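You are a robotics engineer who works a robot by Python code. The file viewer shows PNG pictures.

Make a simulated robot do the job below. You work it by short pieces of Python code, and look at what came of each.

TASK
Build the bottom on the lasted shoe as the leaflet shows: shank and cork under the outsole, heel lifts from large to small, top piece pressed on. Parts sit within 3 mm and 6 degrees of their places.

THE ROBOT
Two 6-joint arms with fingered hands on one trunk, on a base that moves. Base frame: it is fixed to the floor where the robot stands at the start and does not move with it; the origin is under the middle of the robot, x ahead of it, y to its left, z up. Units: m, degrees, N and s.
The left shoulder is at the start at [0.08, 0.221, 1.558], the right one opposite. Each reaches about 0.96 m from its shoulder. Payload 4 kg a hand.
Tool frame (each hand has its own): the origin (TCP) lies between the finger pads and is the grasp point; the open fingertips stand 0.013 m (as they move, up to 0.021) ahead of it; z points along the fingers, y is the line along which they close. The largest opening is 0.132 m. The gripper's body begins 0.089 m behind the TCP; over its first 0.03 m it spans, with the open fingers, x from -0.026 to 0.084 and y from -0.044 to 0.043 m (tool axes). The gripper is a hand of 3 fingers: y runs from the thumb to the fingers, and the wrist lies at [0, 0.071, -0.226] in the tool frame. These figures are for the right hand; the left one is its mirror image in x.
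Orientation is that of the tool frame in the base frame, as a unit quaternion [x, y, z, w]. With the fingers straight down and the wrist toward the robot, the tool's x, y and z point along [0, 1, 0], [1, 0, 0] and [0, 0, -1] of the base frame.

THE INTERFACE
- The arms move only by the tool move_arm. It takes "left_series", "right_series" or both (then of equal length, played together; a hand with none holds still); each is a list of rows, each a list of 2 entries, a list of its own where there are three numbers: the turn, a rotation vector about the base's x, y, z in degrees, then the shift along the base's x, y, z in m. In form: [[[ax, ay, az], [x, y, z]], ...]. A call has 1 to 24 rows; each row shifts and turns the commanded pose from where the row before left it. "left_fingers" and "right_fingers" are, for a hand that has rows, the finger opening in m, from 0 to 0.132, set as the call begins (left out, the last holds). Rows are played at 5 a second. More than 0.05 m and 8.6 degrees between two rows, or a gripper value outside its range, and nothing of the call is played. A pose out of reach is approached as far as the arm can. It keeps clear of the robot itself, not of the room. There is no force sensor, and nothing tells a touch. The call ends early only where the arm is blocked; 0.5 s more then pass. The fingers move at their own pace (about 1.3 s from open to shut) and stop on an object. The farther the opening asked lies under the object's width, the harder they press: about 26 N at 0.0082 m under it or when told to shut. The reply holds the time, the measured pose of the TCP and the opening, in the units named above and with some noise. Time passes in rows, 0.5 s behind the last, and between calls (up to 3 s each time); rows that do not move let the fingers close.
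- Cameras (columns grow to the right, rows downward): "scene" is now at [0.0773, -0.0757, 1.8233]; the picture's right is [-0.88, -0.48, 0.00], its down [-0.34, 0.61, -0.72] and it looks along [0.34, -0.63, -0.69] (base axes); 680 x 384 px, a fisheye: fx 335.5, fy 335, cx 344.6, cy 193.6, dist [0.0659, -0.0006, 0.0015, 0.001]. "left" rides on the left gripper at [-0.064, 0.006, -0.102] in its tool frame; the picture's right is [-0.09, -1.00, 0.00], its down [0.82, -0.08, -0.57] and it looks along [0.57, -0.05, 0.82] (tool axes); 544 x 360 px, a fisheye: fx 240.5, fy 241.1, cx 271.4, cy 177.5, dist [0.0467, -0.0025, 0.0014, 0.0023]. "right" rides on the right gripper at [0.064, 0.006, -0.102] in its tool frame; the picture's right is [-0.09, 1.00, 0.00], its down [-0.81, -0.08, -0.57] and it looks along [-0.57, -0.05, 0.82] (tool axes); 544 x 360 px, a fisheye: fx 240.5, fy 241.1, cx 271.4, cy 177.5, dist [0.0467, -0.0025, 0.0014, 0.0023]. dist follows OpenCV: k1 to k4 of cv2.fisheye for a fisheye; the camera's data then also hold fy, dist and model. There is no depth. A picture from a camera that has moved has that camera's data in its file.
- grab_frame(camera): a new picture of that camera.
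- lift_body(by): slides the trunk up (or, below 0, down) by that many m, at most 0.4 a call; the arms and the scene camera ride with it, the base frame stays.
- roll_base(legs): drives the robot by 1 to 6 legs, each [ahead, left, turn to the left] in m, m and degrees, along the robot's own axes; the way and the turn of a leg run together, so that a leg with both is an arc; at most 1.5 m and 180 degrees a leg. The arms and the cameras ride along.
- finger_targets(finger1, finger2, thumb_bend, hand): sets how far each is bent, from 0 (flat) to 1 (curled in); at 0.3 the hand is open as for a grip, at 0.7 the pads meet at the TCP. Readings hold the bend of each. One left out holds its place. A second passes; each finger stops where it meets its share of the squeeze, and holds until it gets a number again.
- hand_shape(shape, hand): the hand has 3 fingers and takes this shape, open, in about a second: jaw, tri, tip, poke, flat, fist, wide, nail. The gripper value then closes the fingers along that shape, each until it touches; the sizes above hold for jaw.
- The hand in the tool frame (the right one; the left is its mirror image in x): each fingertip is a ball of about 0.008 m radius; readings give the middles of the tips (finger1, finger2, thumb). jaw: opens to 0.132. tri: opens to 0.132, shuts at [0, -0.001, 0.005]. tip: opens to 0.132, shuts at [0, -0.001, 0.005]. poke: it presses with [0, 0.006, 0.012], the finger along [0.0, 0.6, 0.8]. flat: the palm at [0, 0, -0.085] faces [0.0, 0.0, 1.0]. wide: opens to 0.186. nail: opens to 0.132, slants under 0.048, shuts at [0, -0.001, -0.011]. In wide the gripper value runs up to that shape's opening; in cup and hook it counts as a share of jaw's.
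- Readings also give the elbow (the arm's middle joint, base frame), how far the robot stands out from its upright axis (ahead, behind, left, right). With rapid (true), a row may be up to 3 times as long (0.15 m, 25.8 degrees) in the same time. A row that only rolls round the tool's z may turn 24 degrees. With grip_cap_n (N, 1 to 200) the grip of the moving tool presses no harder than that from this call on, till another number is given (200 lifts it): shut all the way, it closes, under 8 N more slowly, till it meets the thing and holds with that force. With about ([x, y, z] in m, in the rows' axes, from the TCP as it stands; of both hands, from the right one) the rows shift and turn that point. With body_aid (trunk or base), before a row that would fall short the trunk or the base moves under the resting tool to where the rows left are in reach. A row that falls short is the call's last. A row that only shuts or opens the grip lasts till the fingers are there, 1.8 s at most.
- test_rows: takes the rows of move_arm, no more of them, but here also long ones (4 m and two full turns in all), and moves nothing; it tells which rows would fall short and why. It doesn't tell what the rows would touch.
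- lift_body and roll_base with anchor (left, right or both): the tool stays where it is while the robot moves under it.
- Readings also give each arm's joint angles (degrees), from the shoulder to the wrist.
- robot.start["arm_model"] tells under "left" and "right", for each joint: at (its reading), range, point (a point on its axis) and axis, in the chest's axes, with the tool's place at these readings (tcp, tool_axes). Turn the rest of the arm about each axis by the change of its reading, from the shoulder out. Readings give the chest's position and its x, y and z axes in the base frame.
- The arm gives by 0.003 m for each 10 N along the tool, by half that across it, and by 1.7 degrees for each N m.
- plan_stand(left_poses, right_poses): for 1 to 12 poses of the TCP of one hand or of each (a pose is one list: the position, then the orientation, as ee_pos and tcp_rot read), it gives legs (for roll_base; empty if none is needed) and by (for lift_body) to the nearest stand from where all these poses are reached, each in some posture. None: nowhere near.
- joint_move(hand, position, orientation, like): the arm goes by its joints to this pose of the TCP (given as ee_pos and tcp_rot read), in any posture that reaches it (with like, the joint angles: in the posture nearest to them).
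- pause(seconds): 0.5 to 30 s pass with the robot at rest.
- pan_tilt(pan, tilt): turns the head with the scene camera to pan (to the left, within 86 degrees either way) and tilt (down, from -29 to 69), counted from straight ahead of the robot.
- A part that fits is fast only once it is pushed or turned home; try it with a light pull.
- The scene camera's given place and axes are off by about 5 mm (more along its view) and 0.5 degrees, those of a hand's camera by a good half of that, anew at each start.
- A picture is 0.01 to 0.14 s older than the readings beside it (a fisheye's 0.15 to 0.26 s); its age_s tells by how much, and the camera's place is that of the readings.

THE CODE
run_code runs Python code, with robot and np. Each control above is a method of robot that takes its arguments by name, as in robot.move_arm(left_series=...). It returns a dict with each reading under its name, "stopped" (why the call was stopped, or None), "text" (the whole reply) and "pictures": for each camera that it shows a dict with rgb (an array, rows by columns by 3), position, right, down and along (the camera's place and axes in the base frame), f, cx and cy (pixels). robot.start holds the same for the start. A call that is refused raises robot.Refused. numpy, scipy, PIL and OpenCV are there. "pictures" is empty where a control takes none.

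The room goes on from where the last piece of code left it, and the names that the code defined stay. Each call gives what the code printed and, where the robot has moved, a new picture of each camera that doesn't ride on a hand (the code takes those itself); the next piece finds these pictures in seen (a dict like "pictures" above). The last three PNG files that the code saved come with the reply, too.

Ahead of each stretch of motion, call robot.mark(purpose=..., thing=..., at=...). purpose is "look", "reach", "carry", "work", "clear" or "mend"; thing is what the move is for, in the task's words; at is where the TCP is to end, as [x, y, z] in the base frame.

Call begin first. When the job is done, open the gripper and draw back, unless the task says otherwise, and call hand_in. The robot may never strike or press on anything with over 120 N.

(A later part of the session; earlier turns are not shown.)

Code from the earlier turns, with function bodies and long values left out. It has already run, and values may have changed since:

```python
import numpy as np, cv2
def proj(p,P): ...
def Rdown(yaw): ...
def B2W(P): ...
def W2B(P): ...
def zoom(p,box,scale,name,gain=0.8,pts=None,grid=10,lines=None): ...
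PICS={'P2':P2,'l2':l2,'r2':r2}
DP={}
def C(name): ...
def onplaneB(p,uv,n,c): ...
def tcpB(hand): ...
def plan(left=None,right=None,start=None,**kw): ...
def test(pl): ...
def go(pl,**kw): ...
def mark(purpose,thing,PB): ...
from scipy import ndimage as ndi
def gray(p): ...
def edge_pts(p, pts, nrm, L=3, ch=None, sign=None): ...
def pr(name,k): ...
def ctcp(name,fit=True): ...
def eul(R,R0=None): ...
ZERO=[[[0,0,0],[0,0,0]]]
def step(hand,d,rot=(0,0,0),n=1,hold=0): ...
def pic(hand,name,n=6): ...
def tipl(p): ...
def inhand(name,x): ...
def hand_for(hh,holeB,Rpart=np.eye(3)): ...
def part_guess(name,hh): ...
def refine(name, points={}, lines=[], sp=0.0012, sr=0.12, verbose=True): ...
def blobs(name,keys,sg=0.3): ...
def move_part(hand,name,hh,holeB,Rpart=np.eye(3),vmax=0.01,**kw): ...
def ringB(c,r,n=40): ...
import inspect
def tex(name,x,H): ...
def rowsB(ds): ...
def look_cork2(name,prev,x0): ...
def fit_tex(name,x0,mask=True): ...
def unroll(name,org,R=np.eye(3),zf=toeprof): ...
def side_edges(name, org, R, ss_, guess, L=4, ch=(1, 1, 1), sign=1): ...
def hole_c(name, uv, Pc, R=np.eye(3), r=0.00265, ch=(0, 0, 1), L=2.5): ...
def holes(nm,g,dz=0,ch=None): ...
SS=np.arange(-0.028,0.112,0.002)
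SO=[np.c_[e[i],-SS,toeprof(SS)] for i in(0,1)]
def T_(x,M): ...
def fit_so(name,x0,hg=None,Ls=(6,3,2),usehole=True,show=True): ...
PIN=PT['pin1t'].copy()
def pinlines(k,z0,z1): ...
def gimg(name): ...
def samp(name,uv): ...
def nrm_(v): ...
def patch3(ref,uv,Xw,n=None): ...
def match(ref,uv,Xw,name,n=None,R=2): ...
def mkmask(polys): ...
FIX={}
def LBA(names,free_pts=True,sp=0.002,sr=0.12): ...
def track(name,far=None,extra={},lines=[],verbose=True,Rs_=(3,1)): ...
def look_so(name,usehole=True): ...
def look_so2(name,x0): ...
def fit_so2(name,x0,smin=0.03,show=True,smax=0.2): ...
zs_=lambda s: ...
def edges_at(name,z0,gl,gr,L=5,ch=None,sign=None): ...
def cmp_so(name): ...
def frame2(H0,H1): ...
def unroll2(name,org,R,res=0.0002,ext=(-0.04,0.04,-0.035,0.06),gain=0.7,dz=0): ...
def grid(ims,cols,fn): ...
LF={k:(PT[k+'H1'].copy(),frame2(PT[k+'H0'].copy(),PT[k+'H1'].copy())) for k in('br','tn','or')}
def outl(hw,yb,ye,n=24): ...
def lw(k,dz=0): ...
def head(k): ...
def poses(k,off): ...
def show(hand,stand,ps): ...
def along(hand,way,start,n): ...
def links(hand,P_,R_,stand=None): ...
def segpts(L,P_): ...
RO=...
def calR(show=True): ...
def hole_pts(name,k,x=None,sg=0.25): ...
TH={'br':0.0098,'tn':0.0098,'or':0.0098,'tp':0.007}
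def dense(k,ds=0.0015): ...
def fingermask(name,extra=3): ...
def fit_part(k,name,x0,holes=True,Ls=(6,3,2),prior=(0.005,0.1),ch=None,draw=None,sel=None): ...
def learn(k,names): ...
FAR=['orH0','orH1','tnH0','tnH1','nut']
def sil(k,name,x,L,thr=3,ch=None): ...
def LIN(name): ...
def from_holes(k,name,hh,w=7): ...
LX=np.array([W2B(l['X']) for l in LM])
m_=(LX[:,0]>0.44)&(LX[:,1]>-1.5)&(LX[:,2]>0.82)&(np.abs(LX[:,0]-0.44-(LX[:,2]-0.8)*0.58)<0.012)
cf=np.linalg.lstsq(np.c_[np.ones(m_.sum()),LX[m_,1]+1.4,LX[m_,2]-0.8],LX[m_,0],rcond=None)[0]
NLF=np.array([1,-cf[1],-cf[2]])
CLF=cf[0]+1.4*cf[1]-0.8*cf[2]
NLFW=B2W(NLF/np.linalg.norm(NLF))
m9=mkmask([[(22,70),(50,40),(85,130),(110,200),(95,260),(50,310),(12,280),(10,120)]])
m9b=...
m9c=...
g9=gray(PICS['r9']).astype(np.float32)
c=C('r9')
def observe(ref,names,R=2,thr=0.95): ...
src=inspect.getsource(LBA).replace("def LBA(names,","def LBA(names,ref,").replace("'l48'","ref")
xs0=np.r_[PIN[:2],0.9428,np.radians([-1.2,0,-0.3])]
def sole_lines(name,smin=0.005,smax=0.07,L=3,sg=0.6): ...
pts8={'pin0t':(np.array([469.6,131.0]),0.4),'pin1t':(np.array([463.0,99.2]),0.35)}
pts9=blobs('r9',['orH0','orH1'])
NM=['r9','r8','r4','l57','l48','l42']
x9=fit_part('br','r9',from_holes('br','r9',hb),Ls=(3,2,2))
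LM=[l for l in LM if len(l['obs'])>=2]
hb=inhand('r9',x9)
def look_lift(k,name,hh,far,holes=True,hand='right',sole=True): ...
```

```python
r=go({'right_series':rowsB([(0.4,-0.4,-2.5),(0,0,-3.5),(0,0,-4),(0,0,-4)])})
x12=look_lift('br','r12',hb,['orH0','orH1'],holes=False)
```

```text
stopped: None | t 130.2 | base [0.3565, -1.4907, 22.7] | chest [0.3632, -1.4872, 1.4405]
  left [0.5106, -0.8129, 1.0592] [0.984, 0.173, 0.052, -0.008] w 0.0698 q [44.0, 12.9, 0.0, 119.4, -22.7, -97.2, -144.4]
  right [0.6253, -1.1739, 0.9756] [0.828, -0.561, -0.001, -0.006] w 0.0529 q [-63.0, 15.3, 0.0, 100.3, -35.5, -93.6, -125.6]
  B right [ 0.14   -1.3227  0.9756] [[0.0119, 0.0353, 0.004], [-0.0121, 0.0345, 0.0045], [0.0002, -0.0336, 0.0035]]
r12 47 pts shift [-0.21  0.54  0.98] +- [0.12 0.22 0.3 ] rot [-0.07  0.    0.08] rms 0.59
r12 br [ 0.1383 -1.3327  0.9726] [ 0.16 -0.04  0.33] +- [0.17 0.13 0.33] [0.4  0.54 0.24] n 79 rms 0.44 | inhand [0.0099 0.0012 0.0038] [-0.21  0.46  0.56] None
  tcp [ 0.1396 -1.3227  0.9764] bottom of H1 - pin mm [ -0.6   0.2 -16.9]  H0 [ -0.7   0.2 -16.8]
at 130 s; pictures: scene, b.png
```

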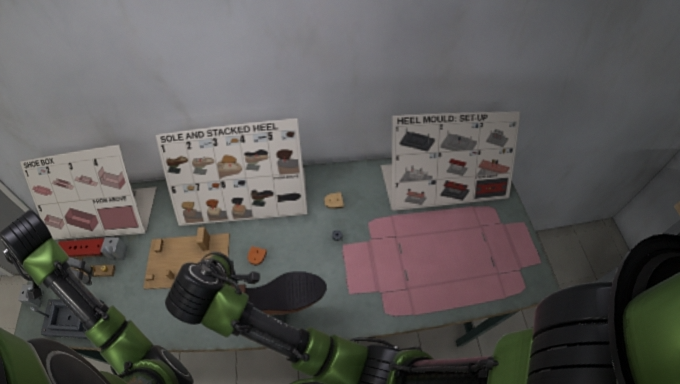

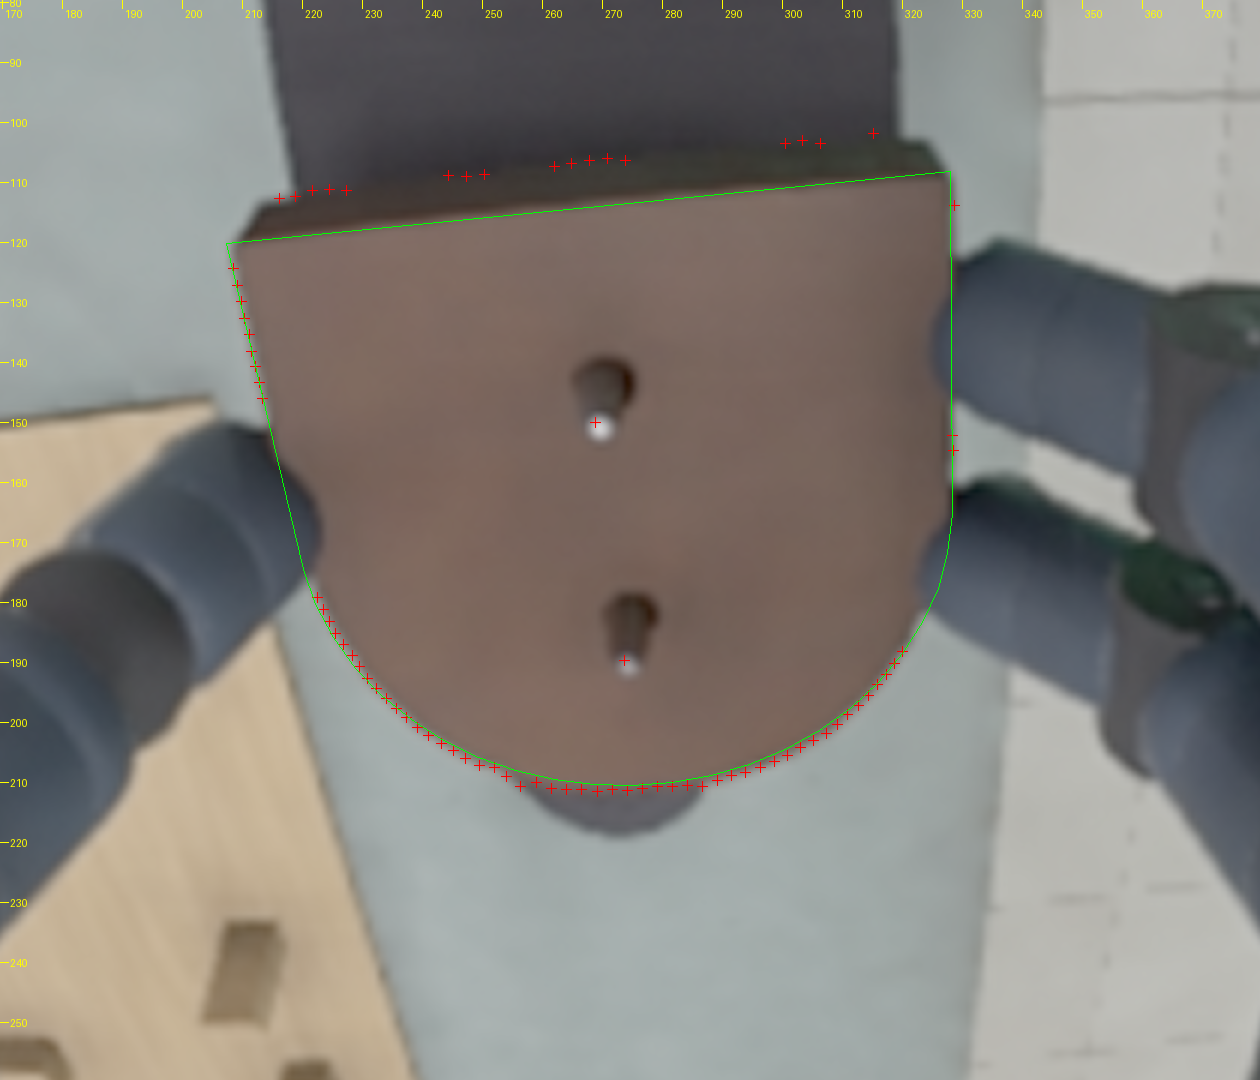

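```python
r=go({'right_series':rowsB([(0.3,0,-4),(0,0,-6),(0,0,-6),(0,0,-3.5),(0,0,-1.8)])})
x13=look_lift('br','r13',hb,['orH0','orH1'],holes=False)
```

```text
stopped: None | t 131.4 | base [0.3564, -1.4907, 22.7] | chest [0.3628, -1.4876, 1.4399]
  left [0.5102, -0.8132, 1.0595] [0.984, 0.173, 0.052, -0.008] w 0.0698 q [44.0, 12.9, 0.0, 119.3, -22.7, -97.2, -144.4]
  right [0.6255, -1.1733, 0.9566] [0.828, -0.56, -0.001, -0.006] w 0.0528 q [-62.9, 14.4, 0.0, 98.1, -35.4, -91.0, -123.9]
  B right [ 0.1404 -1.3222  0.9566] [[0.0118, 0.0359, 0.004], [-0.0121, 0.0345, 0.0045], [0.0002, -0.0336, 0.0035]]
r13 38 pts shift [-0.54 -0.14  0.3 ] +- [0.12 0.24 0.3 ] rot [-0.11 -0.01  0.01] rms 0.7
r13 br [ 0.1384 -1.3327  0.9532] [0.3  0.45 0.15] +- [0.14 0.1  0.29] [0.35 0.47 0.19] n 100 rms 0.53 | inhand [0.01   0.0013 0.0038] [-0.07  0.93  0.32] None
  tcp [ 0.1397 -1.3227  0.9571] bottom of H1 - pin mm [ -0.6   0.2 -36.2]  H0 [ -0.6   0.2 -36.1]
at 131 s; pictures: scene, b.png
```

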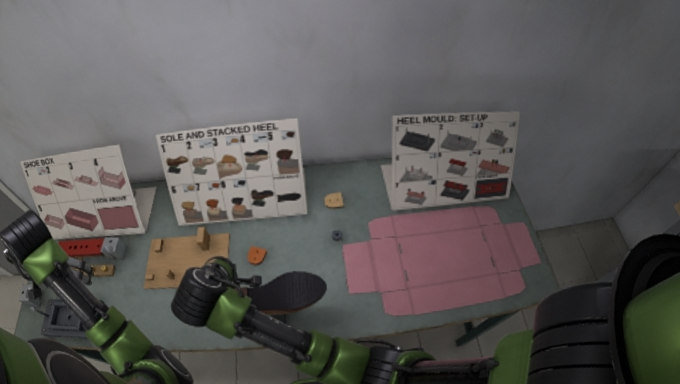

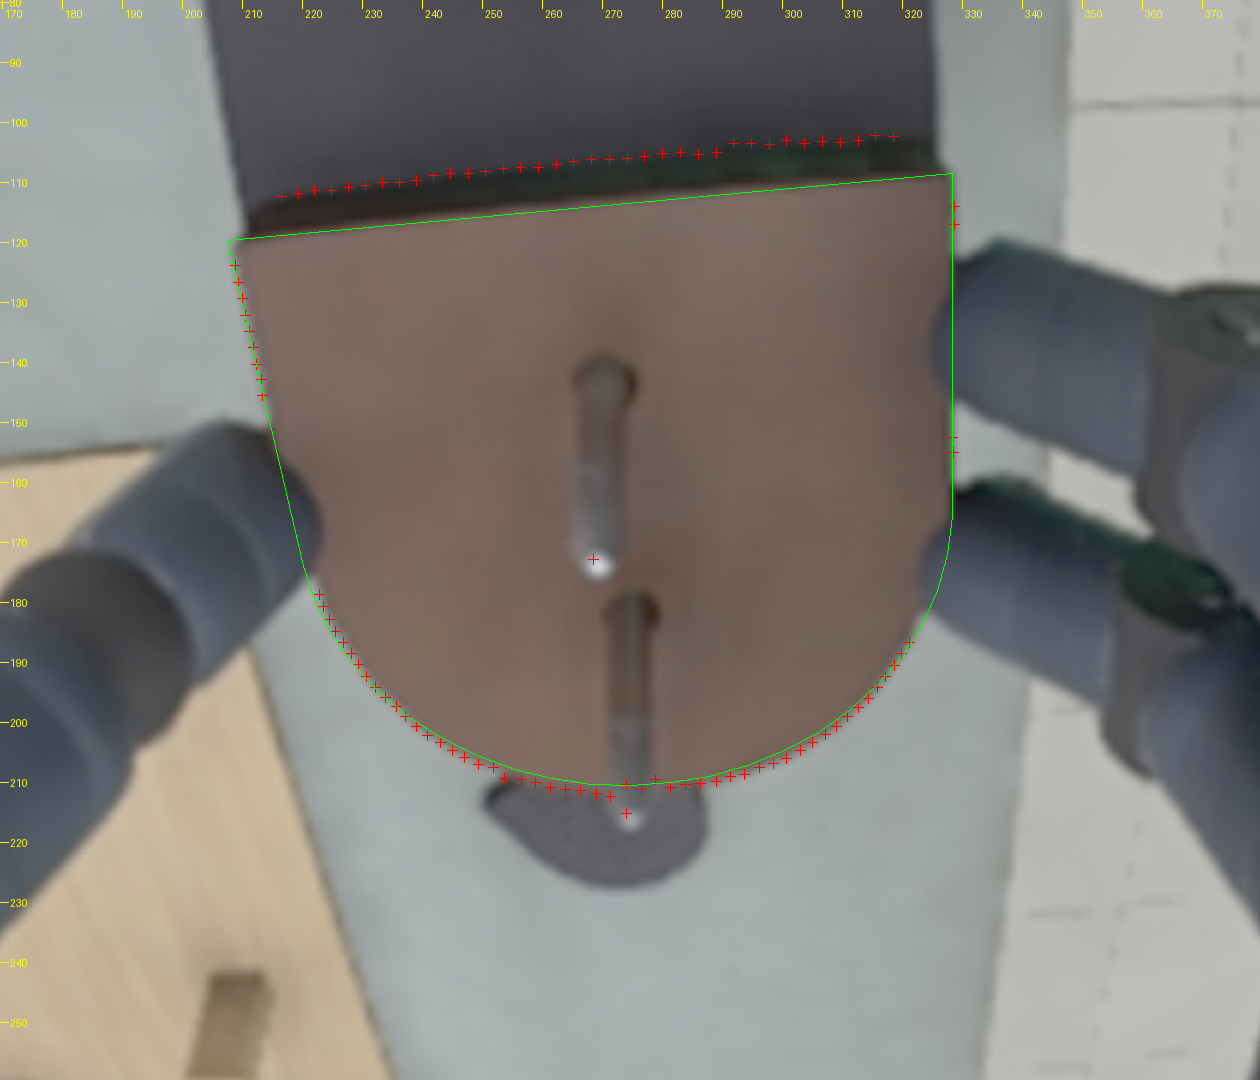

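```python
P0,R0=tcpB('right')
mark('clear','brown heel lift',P0+[0,0,0.05])
r=go({'right_series':ZERO*2+rowsB([(0,0,8),(0,0,18),(3,-2,22)])},right_fingers=0.072)
x14=None
p=pic('right','r14',8); track('r14',far=['orH0','orH1'])
x14=fit_part('br','r14',np.r_[PIN[:2],0.953,0,0,0],holes=False,Ls=(3,2,2),draw='b.png')
GT=LF['tn'][0]+LF['tn'][1]@np.array([0,0.009,0]); GT[2]=0.8132; Rt_=Rdown(head('tn')-90-1); print(GT)
P0,R0=tcpB('right')
pl=plan(right=[((0.22,-1.40,1.025),R0),((0.40,-1.545,0.96),Rdown(179)),(GT+[0,0,0.055],Rt_)],vmax=0.045); test(pl)
```

```text
stopped: None | t 133.8 | base [0.3565, -1.4907, 22.7] | chest [0.363, -1.4872, 1.4398]
  left [0.5104, -0.813, 1.0593] [0.984, 0.173, 0.052, -0.008] w 0.0698 q [44.0, 12.9, 0.0, 119.3, -22.7, -97.2, -144.4]
  right [0.631, -1.1747, 1.0013] [0.828, -0.56, -0.001, -0.005] w 0.072 q [-62.2, 16.7, 0.0, 102.9, -35.3, -96.5, -128.5]
  B right [ 0.145  -1.3255  1.0013] [[0.0126, 0.0444, 0.0049], [-0.0124, 0.0436, 0.005], [0.0, -0.045, 0.0035]]
r14 51 pts shift [-1.27  0.63 -1.06] +- [0.21 0.29 0.36] rot [ 0.01 -0.12  0.  ] rms 0.4
r14 br [ 0.1383 -1.3327  0.9533] [0.01 0.18 0.44] +- [0.11 0.12 0.32] [0.48 0.67 0.22] n 133 rms 0.39 | inhand [0.008  0.0057 0.0471] [-0.4   0.66  0.59] None
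[ 0.4895 -1.5876  0.8132]
right rows 13 max [1.3   0.045] min margin 8.0 end q [ -14.   34.    0.   53.  -10.  -47. -164.]
every row is in reach
right fingertips at the last pose, as now bent (base frame): [[1.011, -1.318, 0.864], [1.001, -1.296, 0.864], [1.087, -1.27, 0.865]]
at 134 s; pictures: scene, b.png
```

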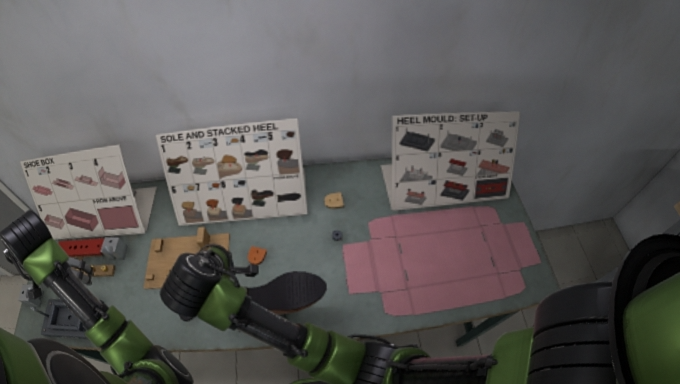

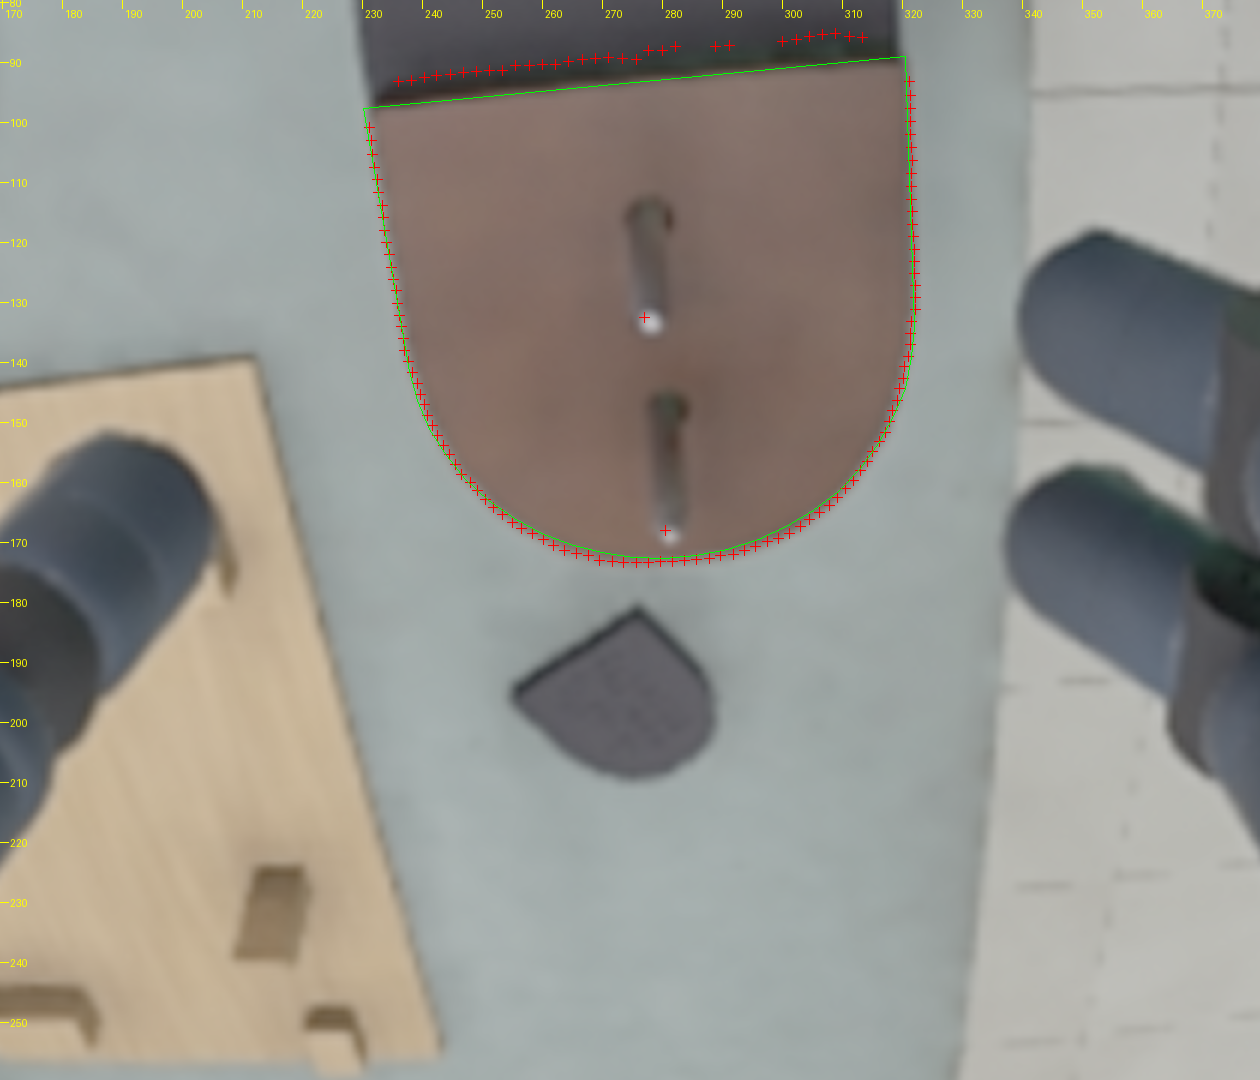

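```python
PINR=PIN+[-0.0005,0.0003,0]
mark('reach','tan heel lift',GT)
r=go(pl)
p=pic('right','r15',8)
pts=hole_pts('r15','tn'); refine('r15',pts,sp=0.002,verbose=False); pts.update(blobs('r15',['orH0','orH1'])); refine('r15',pts,sp=0.002)
P,R=ctcp('r15'); print(P,eul(R,Rt_),(P-LF['tn'][0])@LF['tn'][1])
zoom(p,(0,0,544,360),2.5,'a.png',grid=20,pts=[pr('r15',k) for k in FAR+['lfBR']],lines=tipl(p)+[proj(C('r15'),B2W(lw('tn')))])
```

```text
stopped: None | t 136.8 | base [0.3565, -1.4907, 22.7] | chest [0.3654, -1.4873, 1.44]
  left [0.5103, -0.813, 1.0593] [0.984, 0.173, 0.052, -0.008] w 0.0698 q [44.2, 12.9, 0.0, 119.4, -22.5, -97.2, -144.5]
  right [1.0482, -1.288, 0.8695] [0.841, -0.541, 0.0, 0.002] w 0.0721 q [-14.2, 32.8, 0.0, 55.4, -10.4, -49.5, -163.8]
  B right [ 0.4894 -1.5869  0.8695] [[0.0126, 0.0444, 0.0049], [-0.0124, 0.0436, 0.005], [0.0, -0.045, 0.0035]]
tnH0 4.76 tnH1 4.83 r15 shift B mm [ 0.84  1.6  -1.42] +- [0.42 0.41 1.08] rot [-0.07 -0.2   0.29]
    {'tnH0': [0.0, 0.2], 'tnH1': [-0.0, -0.1], 'orH0': [2.1, -5.1], 'orH1': [-0.3, 0.1]} []
[ 0.4902 -1.5865  0.8682] [-0.2   0.01  0.13] [0.0007 0.01   0.0606]
at 137 s; pictures: scene, a.png
```

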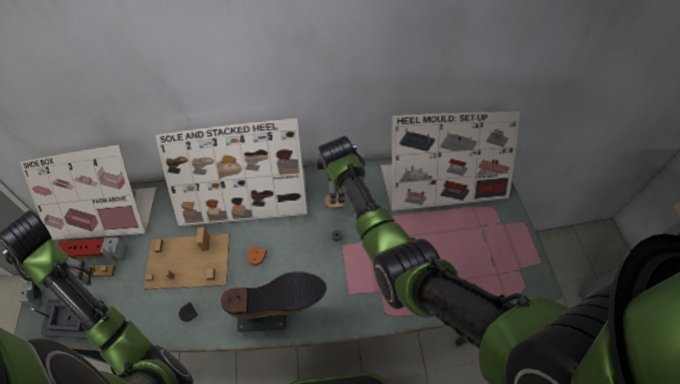

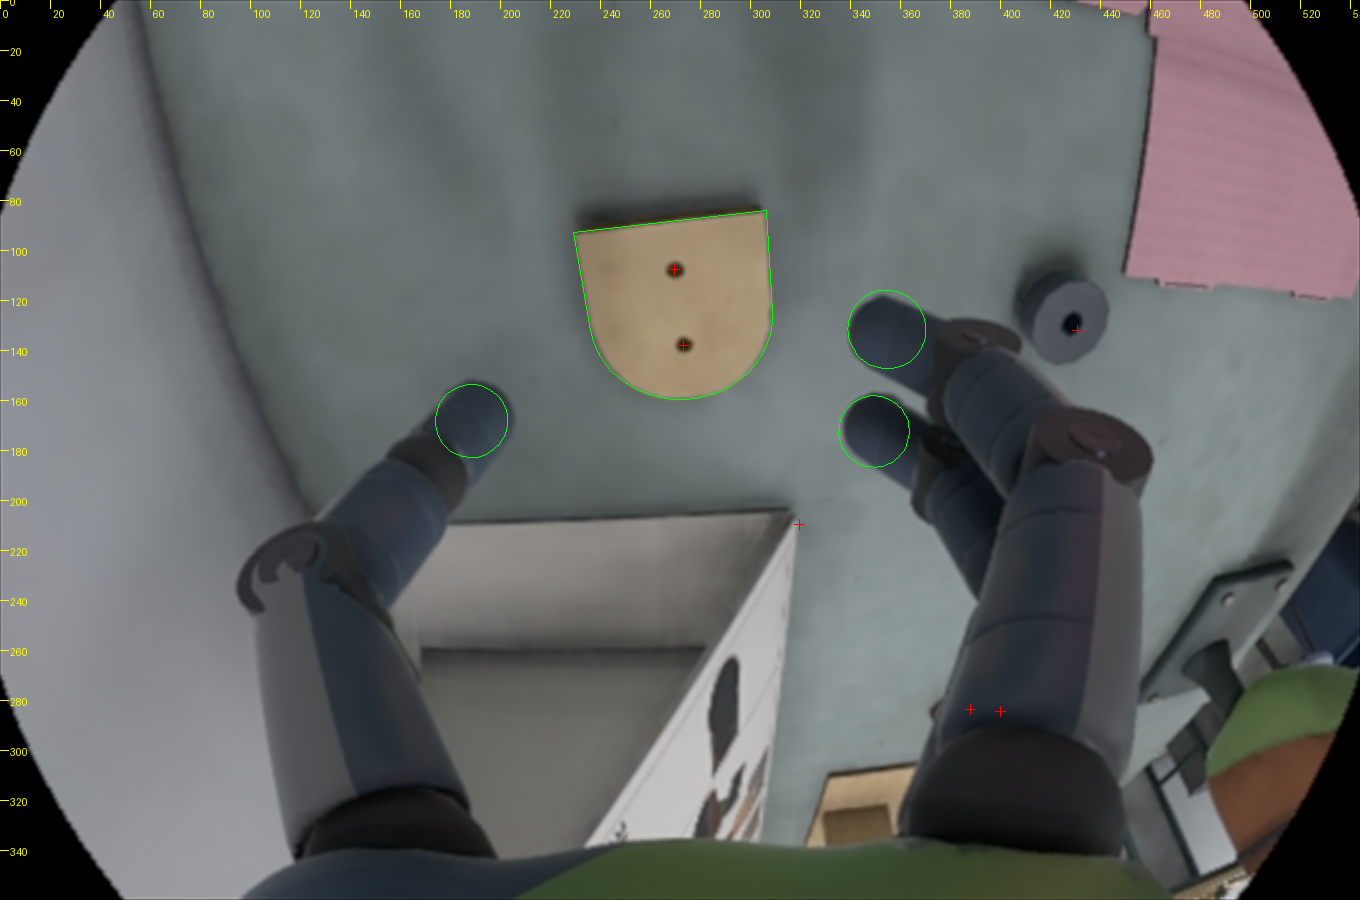

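```python
refine('r15',hole_pts('r15','tn'),sp=0.0015); P,R=ctcp('r15'); print(P,(P-LF['tn'][0])@LF['tn'][1])
Rt_=Rdown(head('tn')-90-0.5)
r=go(plan(right=[(GT,Rt_)],start={'right':(P,R)},vmax=0.016),right_fingers=0.067)
p=pic('right','r16',8); refine('r16',hole_pts('r16','tn',sg=0.15),sp=0.0015)
P,R=ctcp('r16'); print(P,eul(R,Rt_),(P-LF['tn'][0])@LF['tn'][1])
zoom(p,(160,80,390,250),6,'a.png',gain=0.6,lines=tipl(p)+[proj(C('r16'),B2W(lw('tn')))])
```

```text
tnH0 4.7 tnH1 4.76 r15 shift B mm [1.02 0.69 0.32] +- [0.39 0.57 1.17] rot [ 0.01 -0.02  0.  ]
    {'tnH0': [0.1, -0.0], 'tnH1': [-0.1, 0.0]} []
[ 0.4903 -1.5873  0.87  ] [0.0009 0.0092 0.0624]
right rows 4 max [0.229 0.019] min margin 8.2 end q [ -14.   38.    0.   37.  -13.  -35. -161.]
stopped: None | t 138.2 | base [0.3565, -1.4907, 22.7] | chest [0.3632, -1.4883, 1.4406]
  left [0.5098, -0.8136, 1.0588] [0.983, 0.174, 0.052, -0.008] w 0.0698 q [44.2, 12.9, 0.0, 119.4, -22.5, -97.2, -144.5]
  right [1.0467, -1.2891, 0.8139] [0.845, -0.534, 0.002, 0.001] w 0.0662 q [-14.2, 36.0, 0.0, 40.3, -12.2, -37.3, -161.7]
  B right [ 0.4876 -1.5873  0.8139] [[0.0127, 0.0407, 0.005], [-0.0119, 0.0413, 0.005], [-0.0004, -0.0415, 0.0038]]
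tnH0 4.81 tnH1 4.98 r16 shift B mm [ 3.48 -0.56 -1.17] +- [0.27 0.38 0.63] rot [-0.02 -0.02 -0.  ]
    {'tnH0': [0.0, -0.0], 'tnH1': [-0.0, 0.0]} []
[ 0.4908 -1.5883  0.8125] [-0.26 -0.07  0.31] [0.0013 0.0082 0.005 ]
at 138 s; pictures: scene, a.png
```

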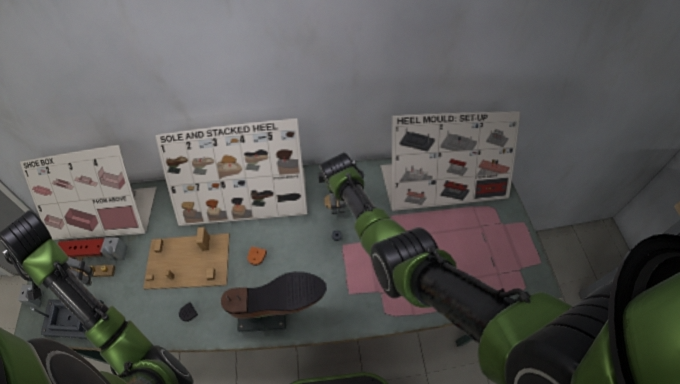

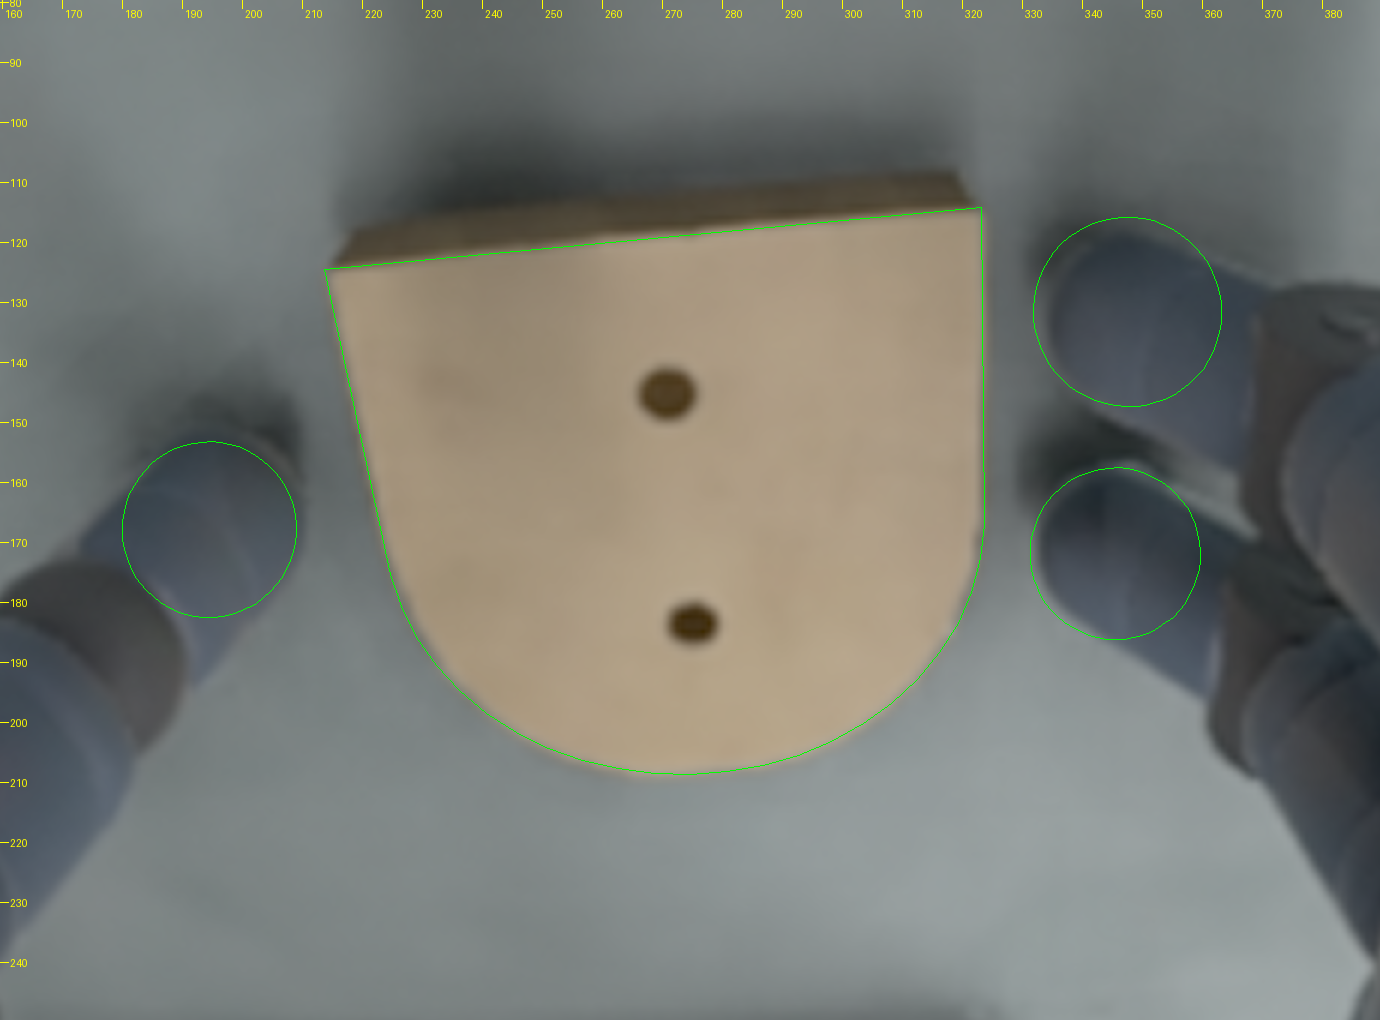

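```python
xt0=learn('tn',['r16']); x=fit_part('tn','r16',xt0,Ls=(3,2,2)); ht=inhand('r16',x)
pl=step('right',(-0.0006,0,-0.0004),n=1,hold=4)
r=go(pl,right_fingers=0.0,grip_cap_n=20)
mark('carry','tan heel lift',(0.140,-1.323,0.967))
r=go({'right_series':rowsB([(0,0,4),(-1,0.5,8),(-4,2,13)])})
p=pic('right','r17',8)
x=fit_part('tn','r17',from_holes('tn','r17',ht),Ls=(3,2,2),draw='b.png'); ht=inhand('r17',x)
Pq,Rq=hand_for(ht,PINR+[0,0,0.0098+0.012]); print(Pq,eul(Rq,Rdown(180)))
pl=plan(right=[((0.41,-1.53,0.935),Rdown(180)),((0.25,-1.39,1.015),Rq),(Pq+[0.02,-0.012,0.012],Rq),(Pq,Rq)],vmax=0.042); test(pl)
```

```text
r16 bottom-edge offset mm 0.11 top-edge -0.24
[-0.3 -0.2 -0.2 -0.2 -0.2 -0.2 -0.3 -0.3 -0.3 -0.2 -0.2 -0.3 -0.3 -0.3 -0.2 -0.2 -0.2 -0.3 -0.4 -0.5 -0.7 -0.8 -0.8 -0.7 -0.7 -0.7 -0.6 -0.5 -0.4 -0.4 -0.4
 -0.3 -0.1 -0.   0.1  0.1  0.1  0.2  0.3  0.2  0.2  0.2  0.2  0.2  0.1 -0.  -0.2 -0.4 -0.4 -0.3 -0.1  0.1  0.1  0.2  0.2  0.2  0.2  0.2  0.2  0.1  0.  -0.1
 -0.2 -0.3 -0.3 -0.5 -0.5 -0.4 -0.5 -0.7 -0.8 -0.8 -0.7 -0.7 -0.8 -0.7 -0.6 -0.5 -0.4 -0.4 -0.4 -0.5 -0.5 -0.5 -0.4 -0.3 -0.2 -0.1 -0.   0.   0.   0.1  0.1
  0.1  0.   0.   0.   0.   0.   0.   0.   0.   0.   0.   0.   0.   0.   0.   0.   0.   0.   0.   0.   0.   0.   0.   0.   0.   0.   0.   0.   0.   0.   0.
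 -0.3 -0.3 -0.3 -0.3]
r16 tn [ 0.4901 -1.5967  0.8077] [0.08 0.07 3.65] +- [0.06 0.09 0.19] [0.27 0.37 0.17] n 128 rms 0.39 | inhand [0.0083 0.0013 0.0049] [0.35 0.12 0.19] [[-0.0, -0.1], [-0.0, -0.1]]
stopped: None | t 140.0 | base [0.3565, -1.4907, 22.7] | chest [0.363, -1.4884, 1.4405]
  left [0.51, -0.8135, 1.0587] [0.984, 0.173, 0.052, -0.008] w 0.0698 q [44.1, 12.9, 0.0, 119.4, -22.6, -97.2, -144.5]
  right [1.0467, -1.2898, 0.8145] [0.846, -0.534, 0.002, 0.002] w 0.049 q [-14.2, 36.0, 0.0, 40.2, -12.2, -37.4, -161.7]
  B right [ 0.4873 -1.588   0.8145] [[0.012, 0.0338, 0.0058], [-0.0118, 0.0335, 0.0046], [0.0003, -0.0305, 0.0032]]
stopped: None | t 141.1 | base [0.3565, -1.4907, 22.7] | chest [0.3635, -1.4883, 1.4405]
  left [0.51, -0.8136, 1.0587] [0.983, 0.174, 0.052, -0.008] w 0.0698 q [44.2, 12.9, 0.0, 119.4, -22.5, -97.2, -144.5]
  right [1.0396, -1.2896, 0.8363] [0.846, -0.534, 0.003, 0.0] w 0.049 q [-14.6, 32.3, 0.0, 50.6, -11.2, -43.8, -163.1]
  B right [ 0.4808 -1.5851  0.8363] [[0.012, 0.0338, 0.0058], [-0.0118, 0.0335, 0.0046], [0.0003, -0.0305, 0.0032]]
r17 tn [ 0.4786 -1.5951  0.8324] [-0.26 -0.99  3.85] +- [0.08 0.12 0.31] [0.34 0.39 0.19] n 91 rms 0.32 | inhand [0.009  0.0024 0.0037] [ 0.01 -0.85  0.4 ] [[-0.1, -0.1], [-0.0, -0.1]]
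[ 0.141  -1.3235  1.0051] [-0.01  0.85 -0.4 ]
right rows 13 max [1.245 0.046] min margin 9.1 end q [ -62.   18.    0.  102.  -35.  -97. -129.]
every row is in reach
right fingertips at the last pose, as now bent (base frame): [[0.599, -1.197, 1.001], [0.591, -1.175, 1.001], [0.655, -1.162, 1.002]]
at 141 s; pictures: scene, b.png
```

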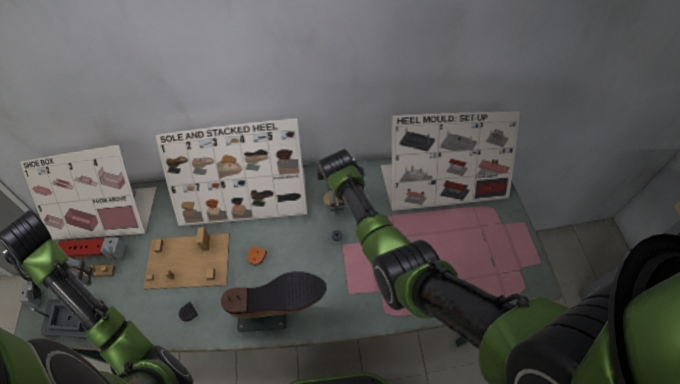

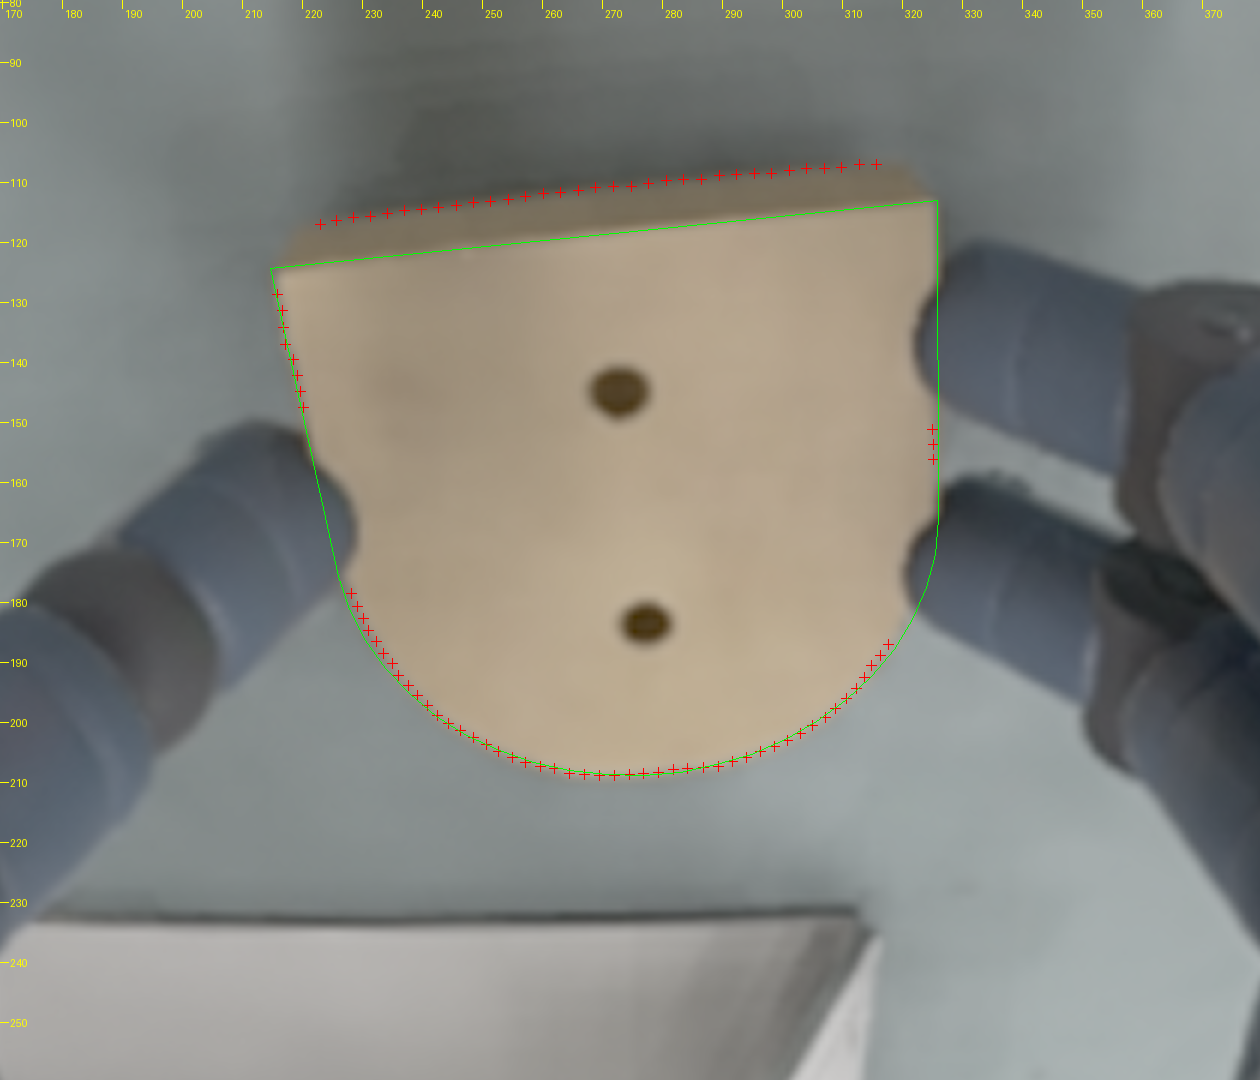

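```python
r=go(pl)
PIN_=PIN; PIN=PINR
x18=look_lift('tn','r18',ht,['orH0','orH1'])
```

```text
stopped: None | t 144.2 | base [0.3565, -1.4907, 22.7] | chest [0.3636, -1.4874, 1.4397]
  left [0.5098, -0.8135, 1.0599] [0.984, 0.173, 0.052, -0.008] w 0.0698 q [44.0, 12.9, 0.0, 119.3, -22.7, -97.3, -144.4]
  right [0.6272, -1.1742, 1.0047] [0.827, -0.562, -0.004, 0.005] w 0.0489 q [-62.2, 17.5, 0.0, 102.6, -34.7, -97.9, -128.7]
  B right [ 0.1417 -1.3237  1.0047] [[0.012, 0.0338, 0.0058], [-0.0118, 0.0335, 0.0046], [0.0003, -0.0305, 0.0032]]
r18 53 pts shift [ 1.16 -1.03  1.84] +- [0.14 0.22 0.29] rot [-0.04 -0.13 -0.01] rms 0.44
r18 tn [ 0.1407 -1.3335  1.0031] [-0.23 -0.24  0.01] +- [0.11 0.13 0.35] [0.37 0.43 0.21] n 90 rms 0.53 | inhand [0.009  0.0023 0.0034] [-0.27 -0.84  0.5 ] [[0.1, -0.1], [0.1, -0.1]]
  tcp [ 0.1431 -1.3246  1.0065] bottom of H1 - pin mm [ 2.3 -1.1 13.6]  H0 [ 2.3 -1.1 13.5]
at 144 s; pictures: scene, b.png
```

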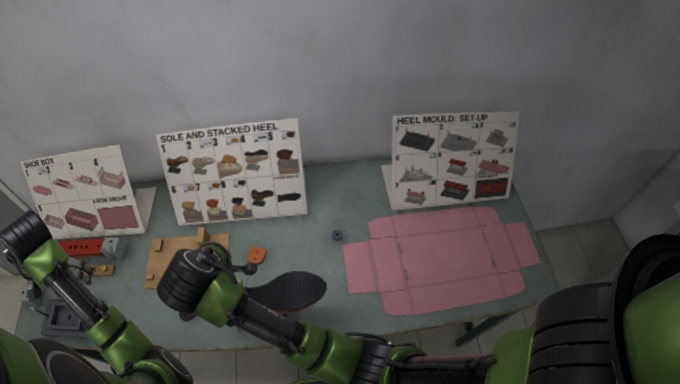

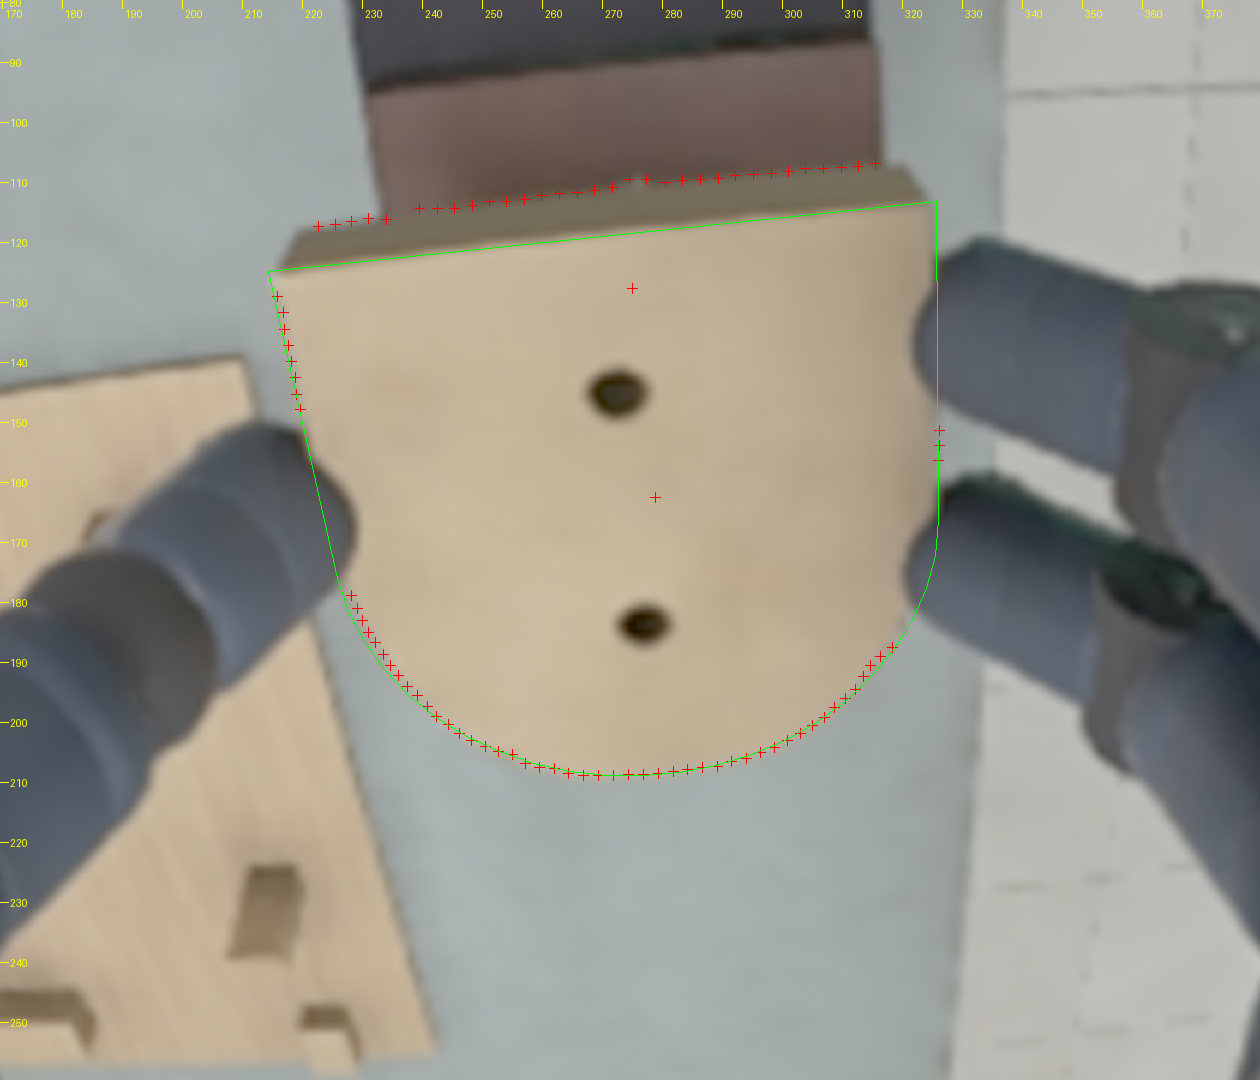

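```python
ht=inhand('r18',x18)
r=move_part('right','r18',ht,PINR+[0,0,0.0098+0.002],vmax=0.005)
x19=look_lift('tn','r19',ht,['orH0','orH1'])
```

```text
delta mm [ -2.2   1.  -11.6] rot [ 0.23  0.24 -0.01]
right rows 3 max [0.111 0.004] min margin 17.7 end q [ -62.   17.    0.  101.  -34.  -96. -128.]
stopped: None | t 145.3 | base [0.3565, -1.4907, 22.7] | chest [0.3636, -1.4874, 1.4397]
  left [0.5097, -0.8135, 1.0599] [0.984, 0.173, 0.052, -0.008] w 0.0698 q [44.0, 12.9, 0.0, 119.4, -22.7, -97.2, -144.4]
  right [0.6248, -1.1737, 0.9942] [0.827, -0.562, -0.008, 0.009] w 0.0489 q [-62.2, 17.0, 0.0, 101.5, -34.1, -97.0, -127.6]
  B right [ 0.1396 -1.3223  0.9942] [[0.012, 0.0338, 0.0058], [-0.0118, 0.0335, 0.0046], [0.0003, -0.0305, 0.0032]]
r19 49 pts shift [-0.18  0.14  0.31] +- [0.13 0.22 0.29] rot [-0.03 -0.04 -0.04] rms 0.46
r19 tn [ 0.137  -1.3316  0.991 ] [0.01 0.62 0.01] +- [0.1  0.12 0.33] [0.36 0.41 0.2 ] n 91 rms 0.41 | inhand [0.0089 0.0023 0.0036] [-0.13 -0.67  0.5 ] [[0.1, -0.1], [0.1, 0.0]]
  tcp [ 0.1395 -1.3228  0.9945] bottom of H1 - pin mm [-1.5  0.9  1.5]  H0 [-1.5  0.9  1.5]
at 145 s; pictures: scene, b.png
```

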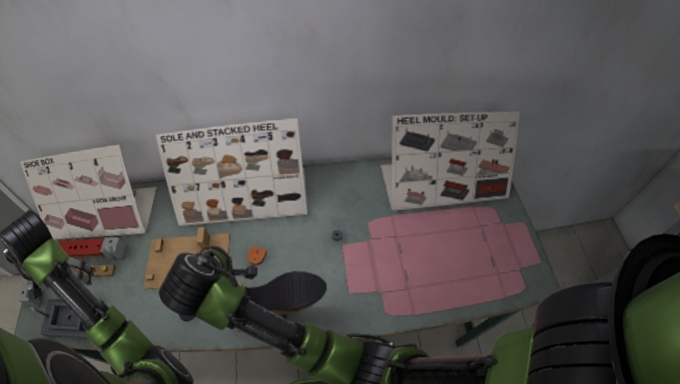

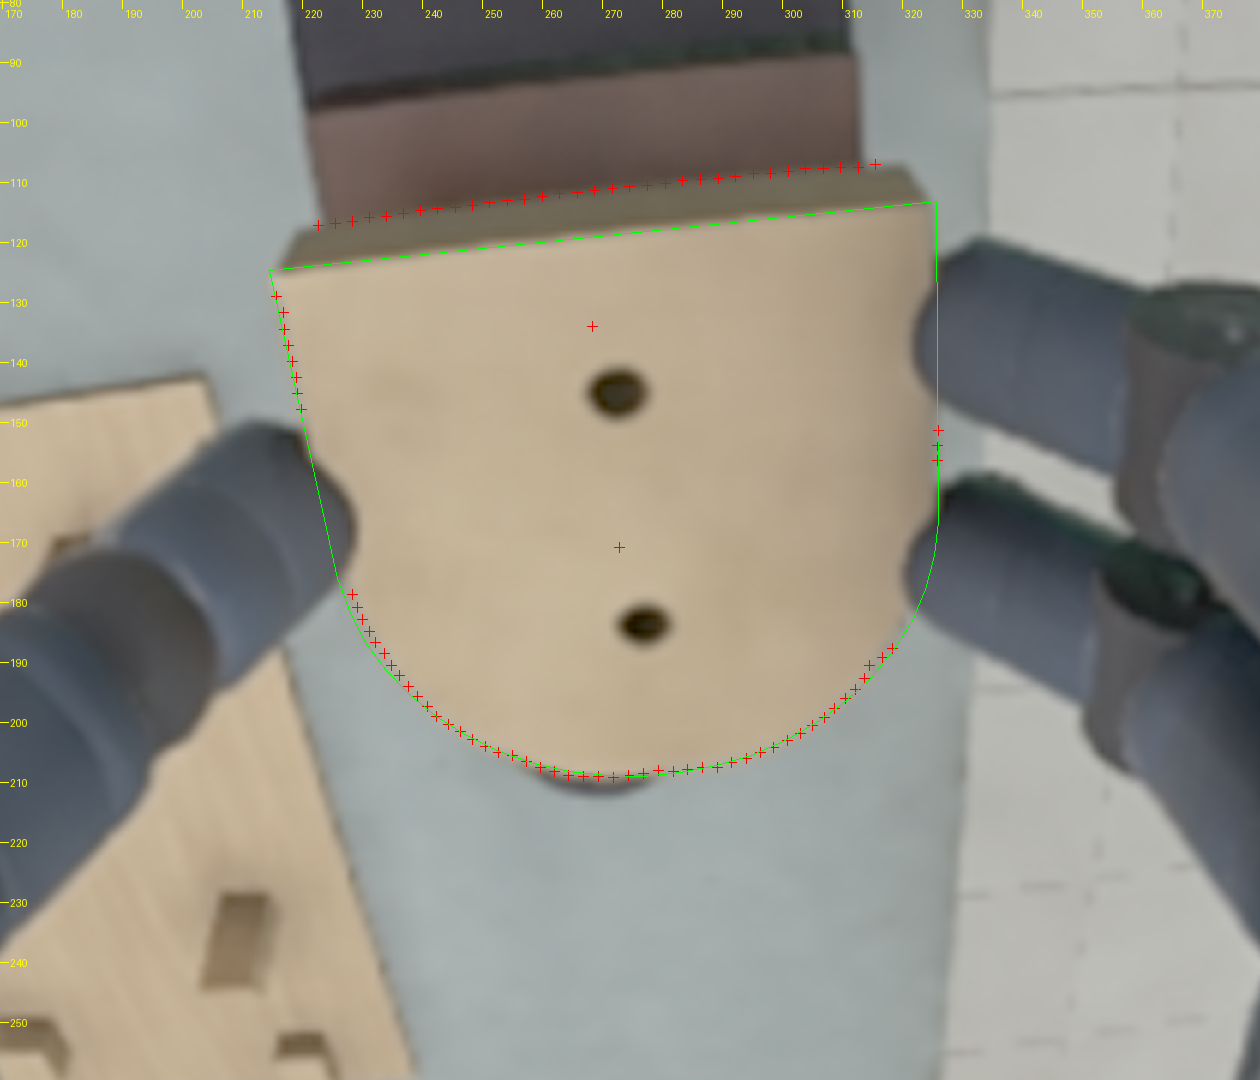

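```python
r=go({'right_series':rowsB([(1.5,-0.8,0),(0,0,-1.5),(0,0,-2.5)])})
x20=look_lift('tn','r20',ht,['orH0','orH1'])
```

```text
stopped: None | t 146.3 | base [0.3565, -1.4907, 22.7] | chest [0.3637, -1.4875, 1.4397]
  left [0.5097, -0.8135, 1.06] [0.984, 0.173, 0.052, -0.008] w 0.0698 q [44.0, 12.9, 0.0, 119.4, -22.7, -97.2, -144.4]
  right [0.626, -1.1737, 0.9905] [0.827, -0.562, -0.008, 0.009] w 0.0489 q [-62.0, 16.8, 0.0, 101.2, -34.0, -96.4, -127.4]
  B right [ 0.1407 -1.3227  0.9905] [[0.012, 0.0338, 0.0058], [-0.0118, 0.0335, 0.0046], [0.0003, -0.0305, 0.0032]]
r20 49 pts shift [0.29 0.19 1.42] +- [0.13 0.21 0.3 ] rot [-0.05 -0.05  0.  ] rms 0.53
r20 tn [ 0.1385 -1.3322  0.9886] [0.05 0.66 0.07] +- [0.09 0.12 0.32] [0.35 0.41 0.2 ] n 91 rms 0.4 | inhand [0.0089 0.0023 0.0035] [-0.12 -0.66  0.56] [[0.2, -0.1], [0.1, 0.0]]
  tcp [ 0.141  -1.3233  0.9921] bottom of H1 - pin mm [-0.   0.3 -0.9]  H0 [-0.1  0.3 -0.9]
at 146 s; pictures: scene, b.png
```

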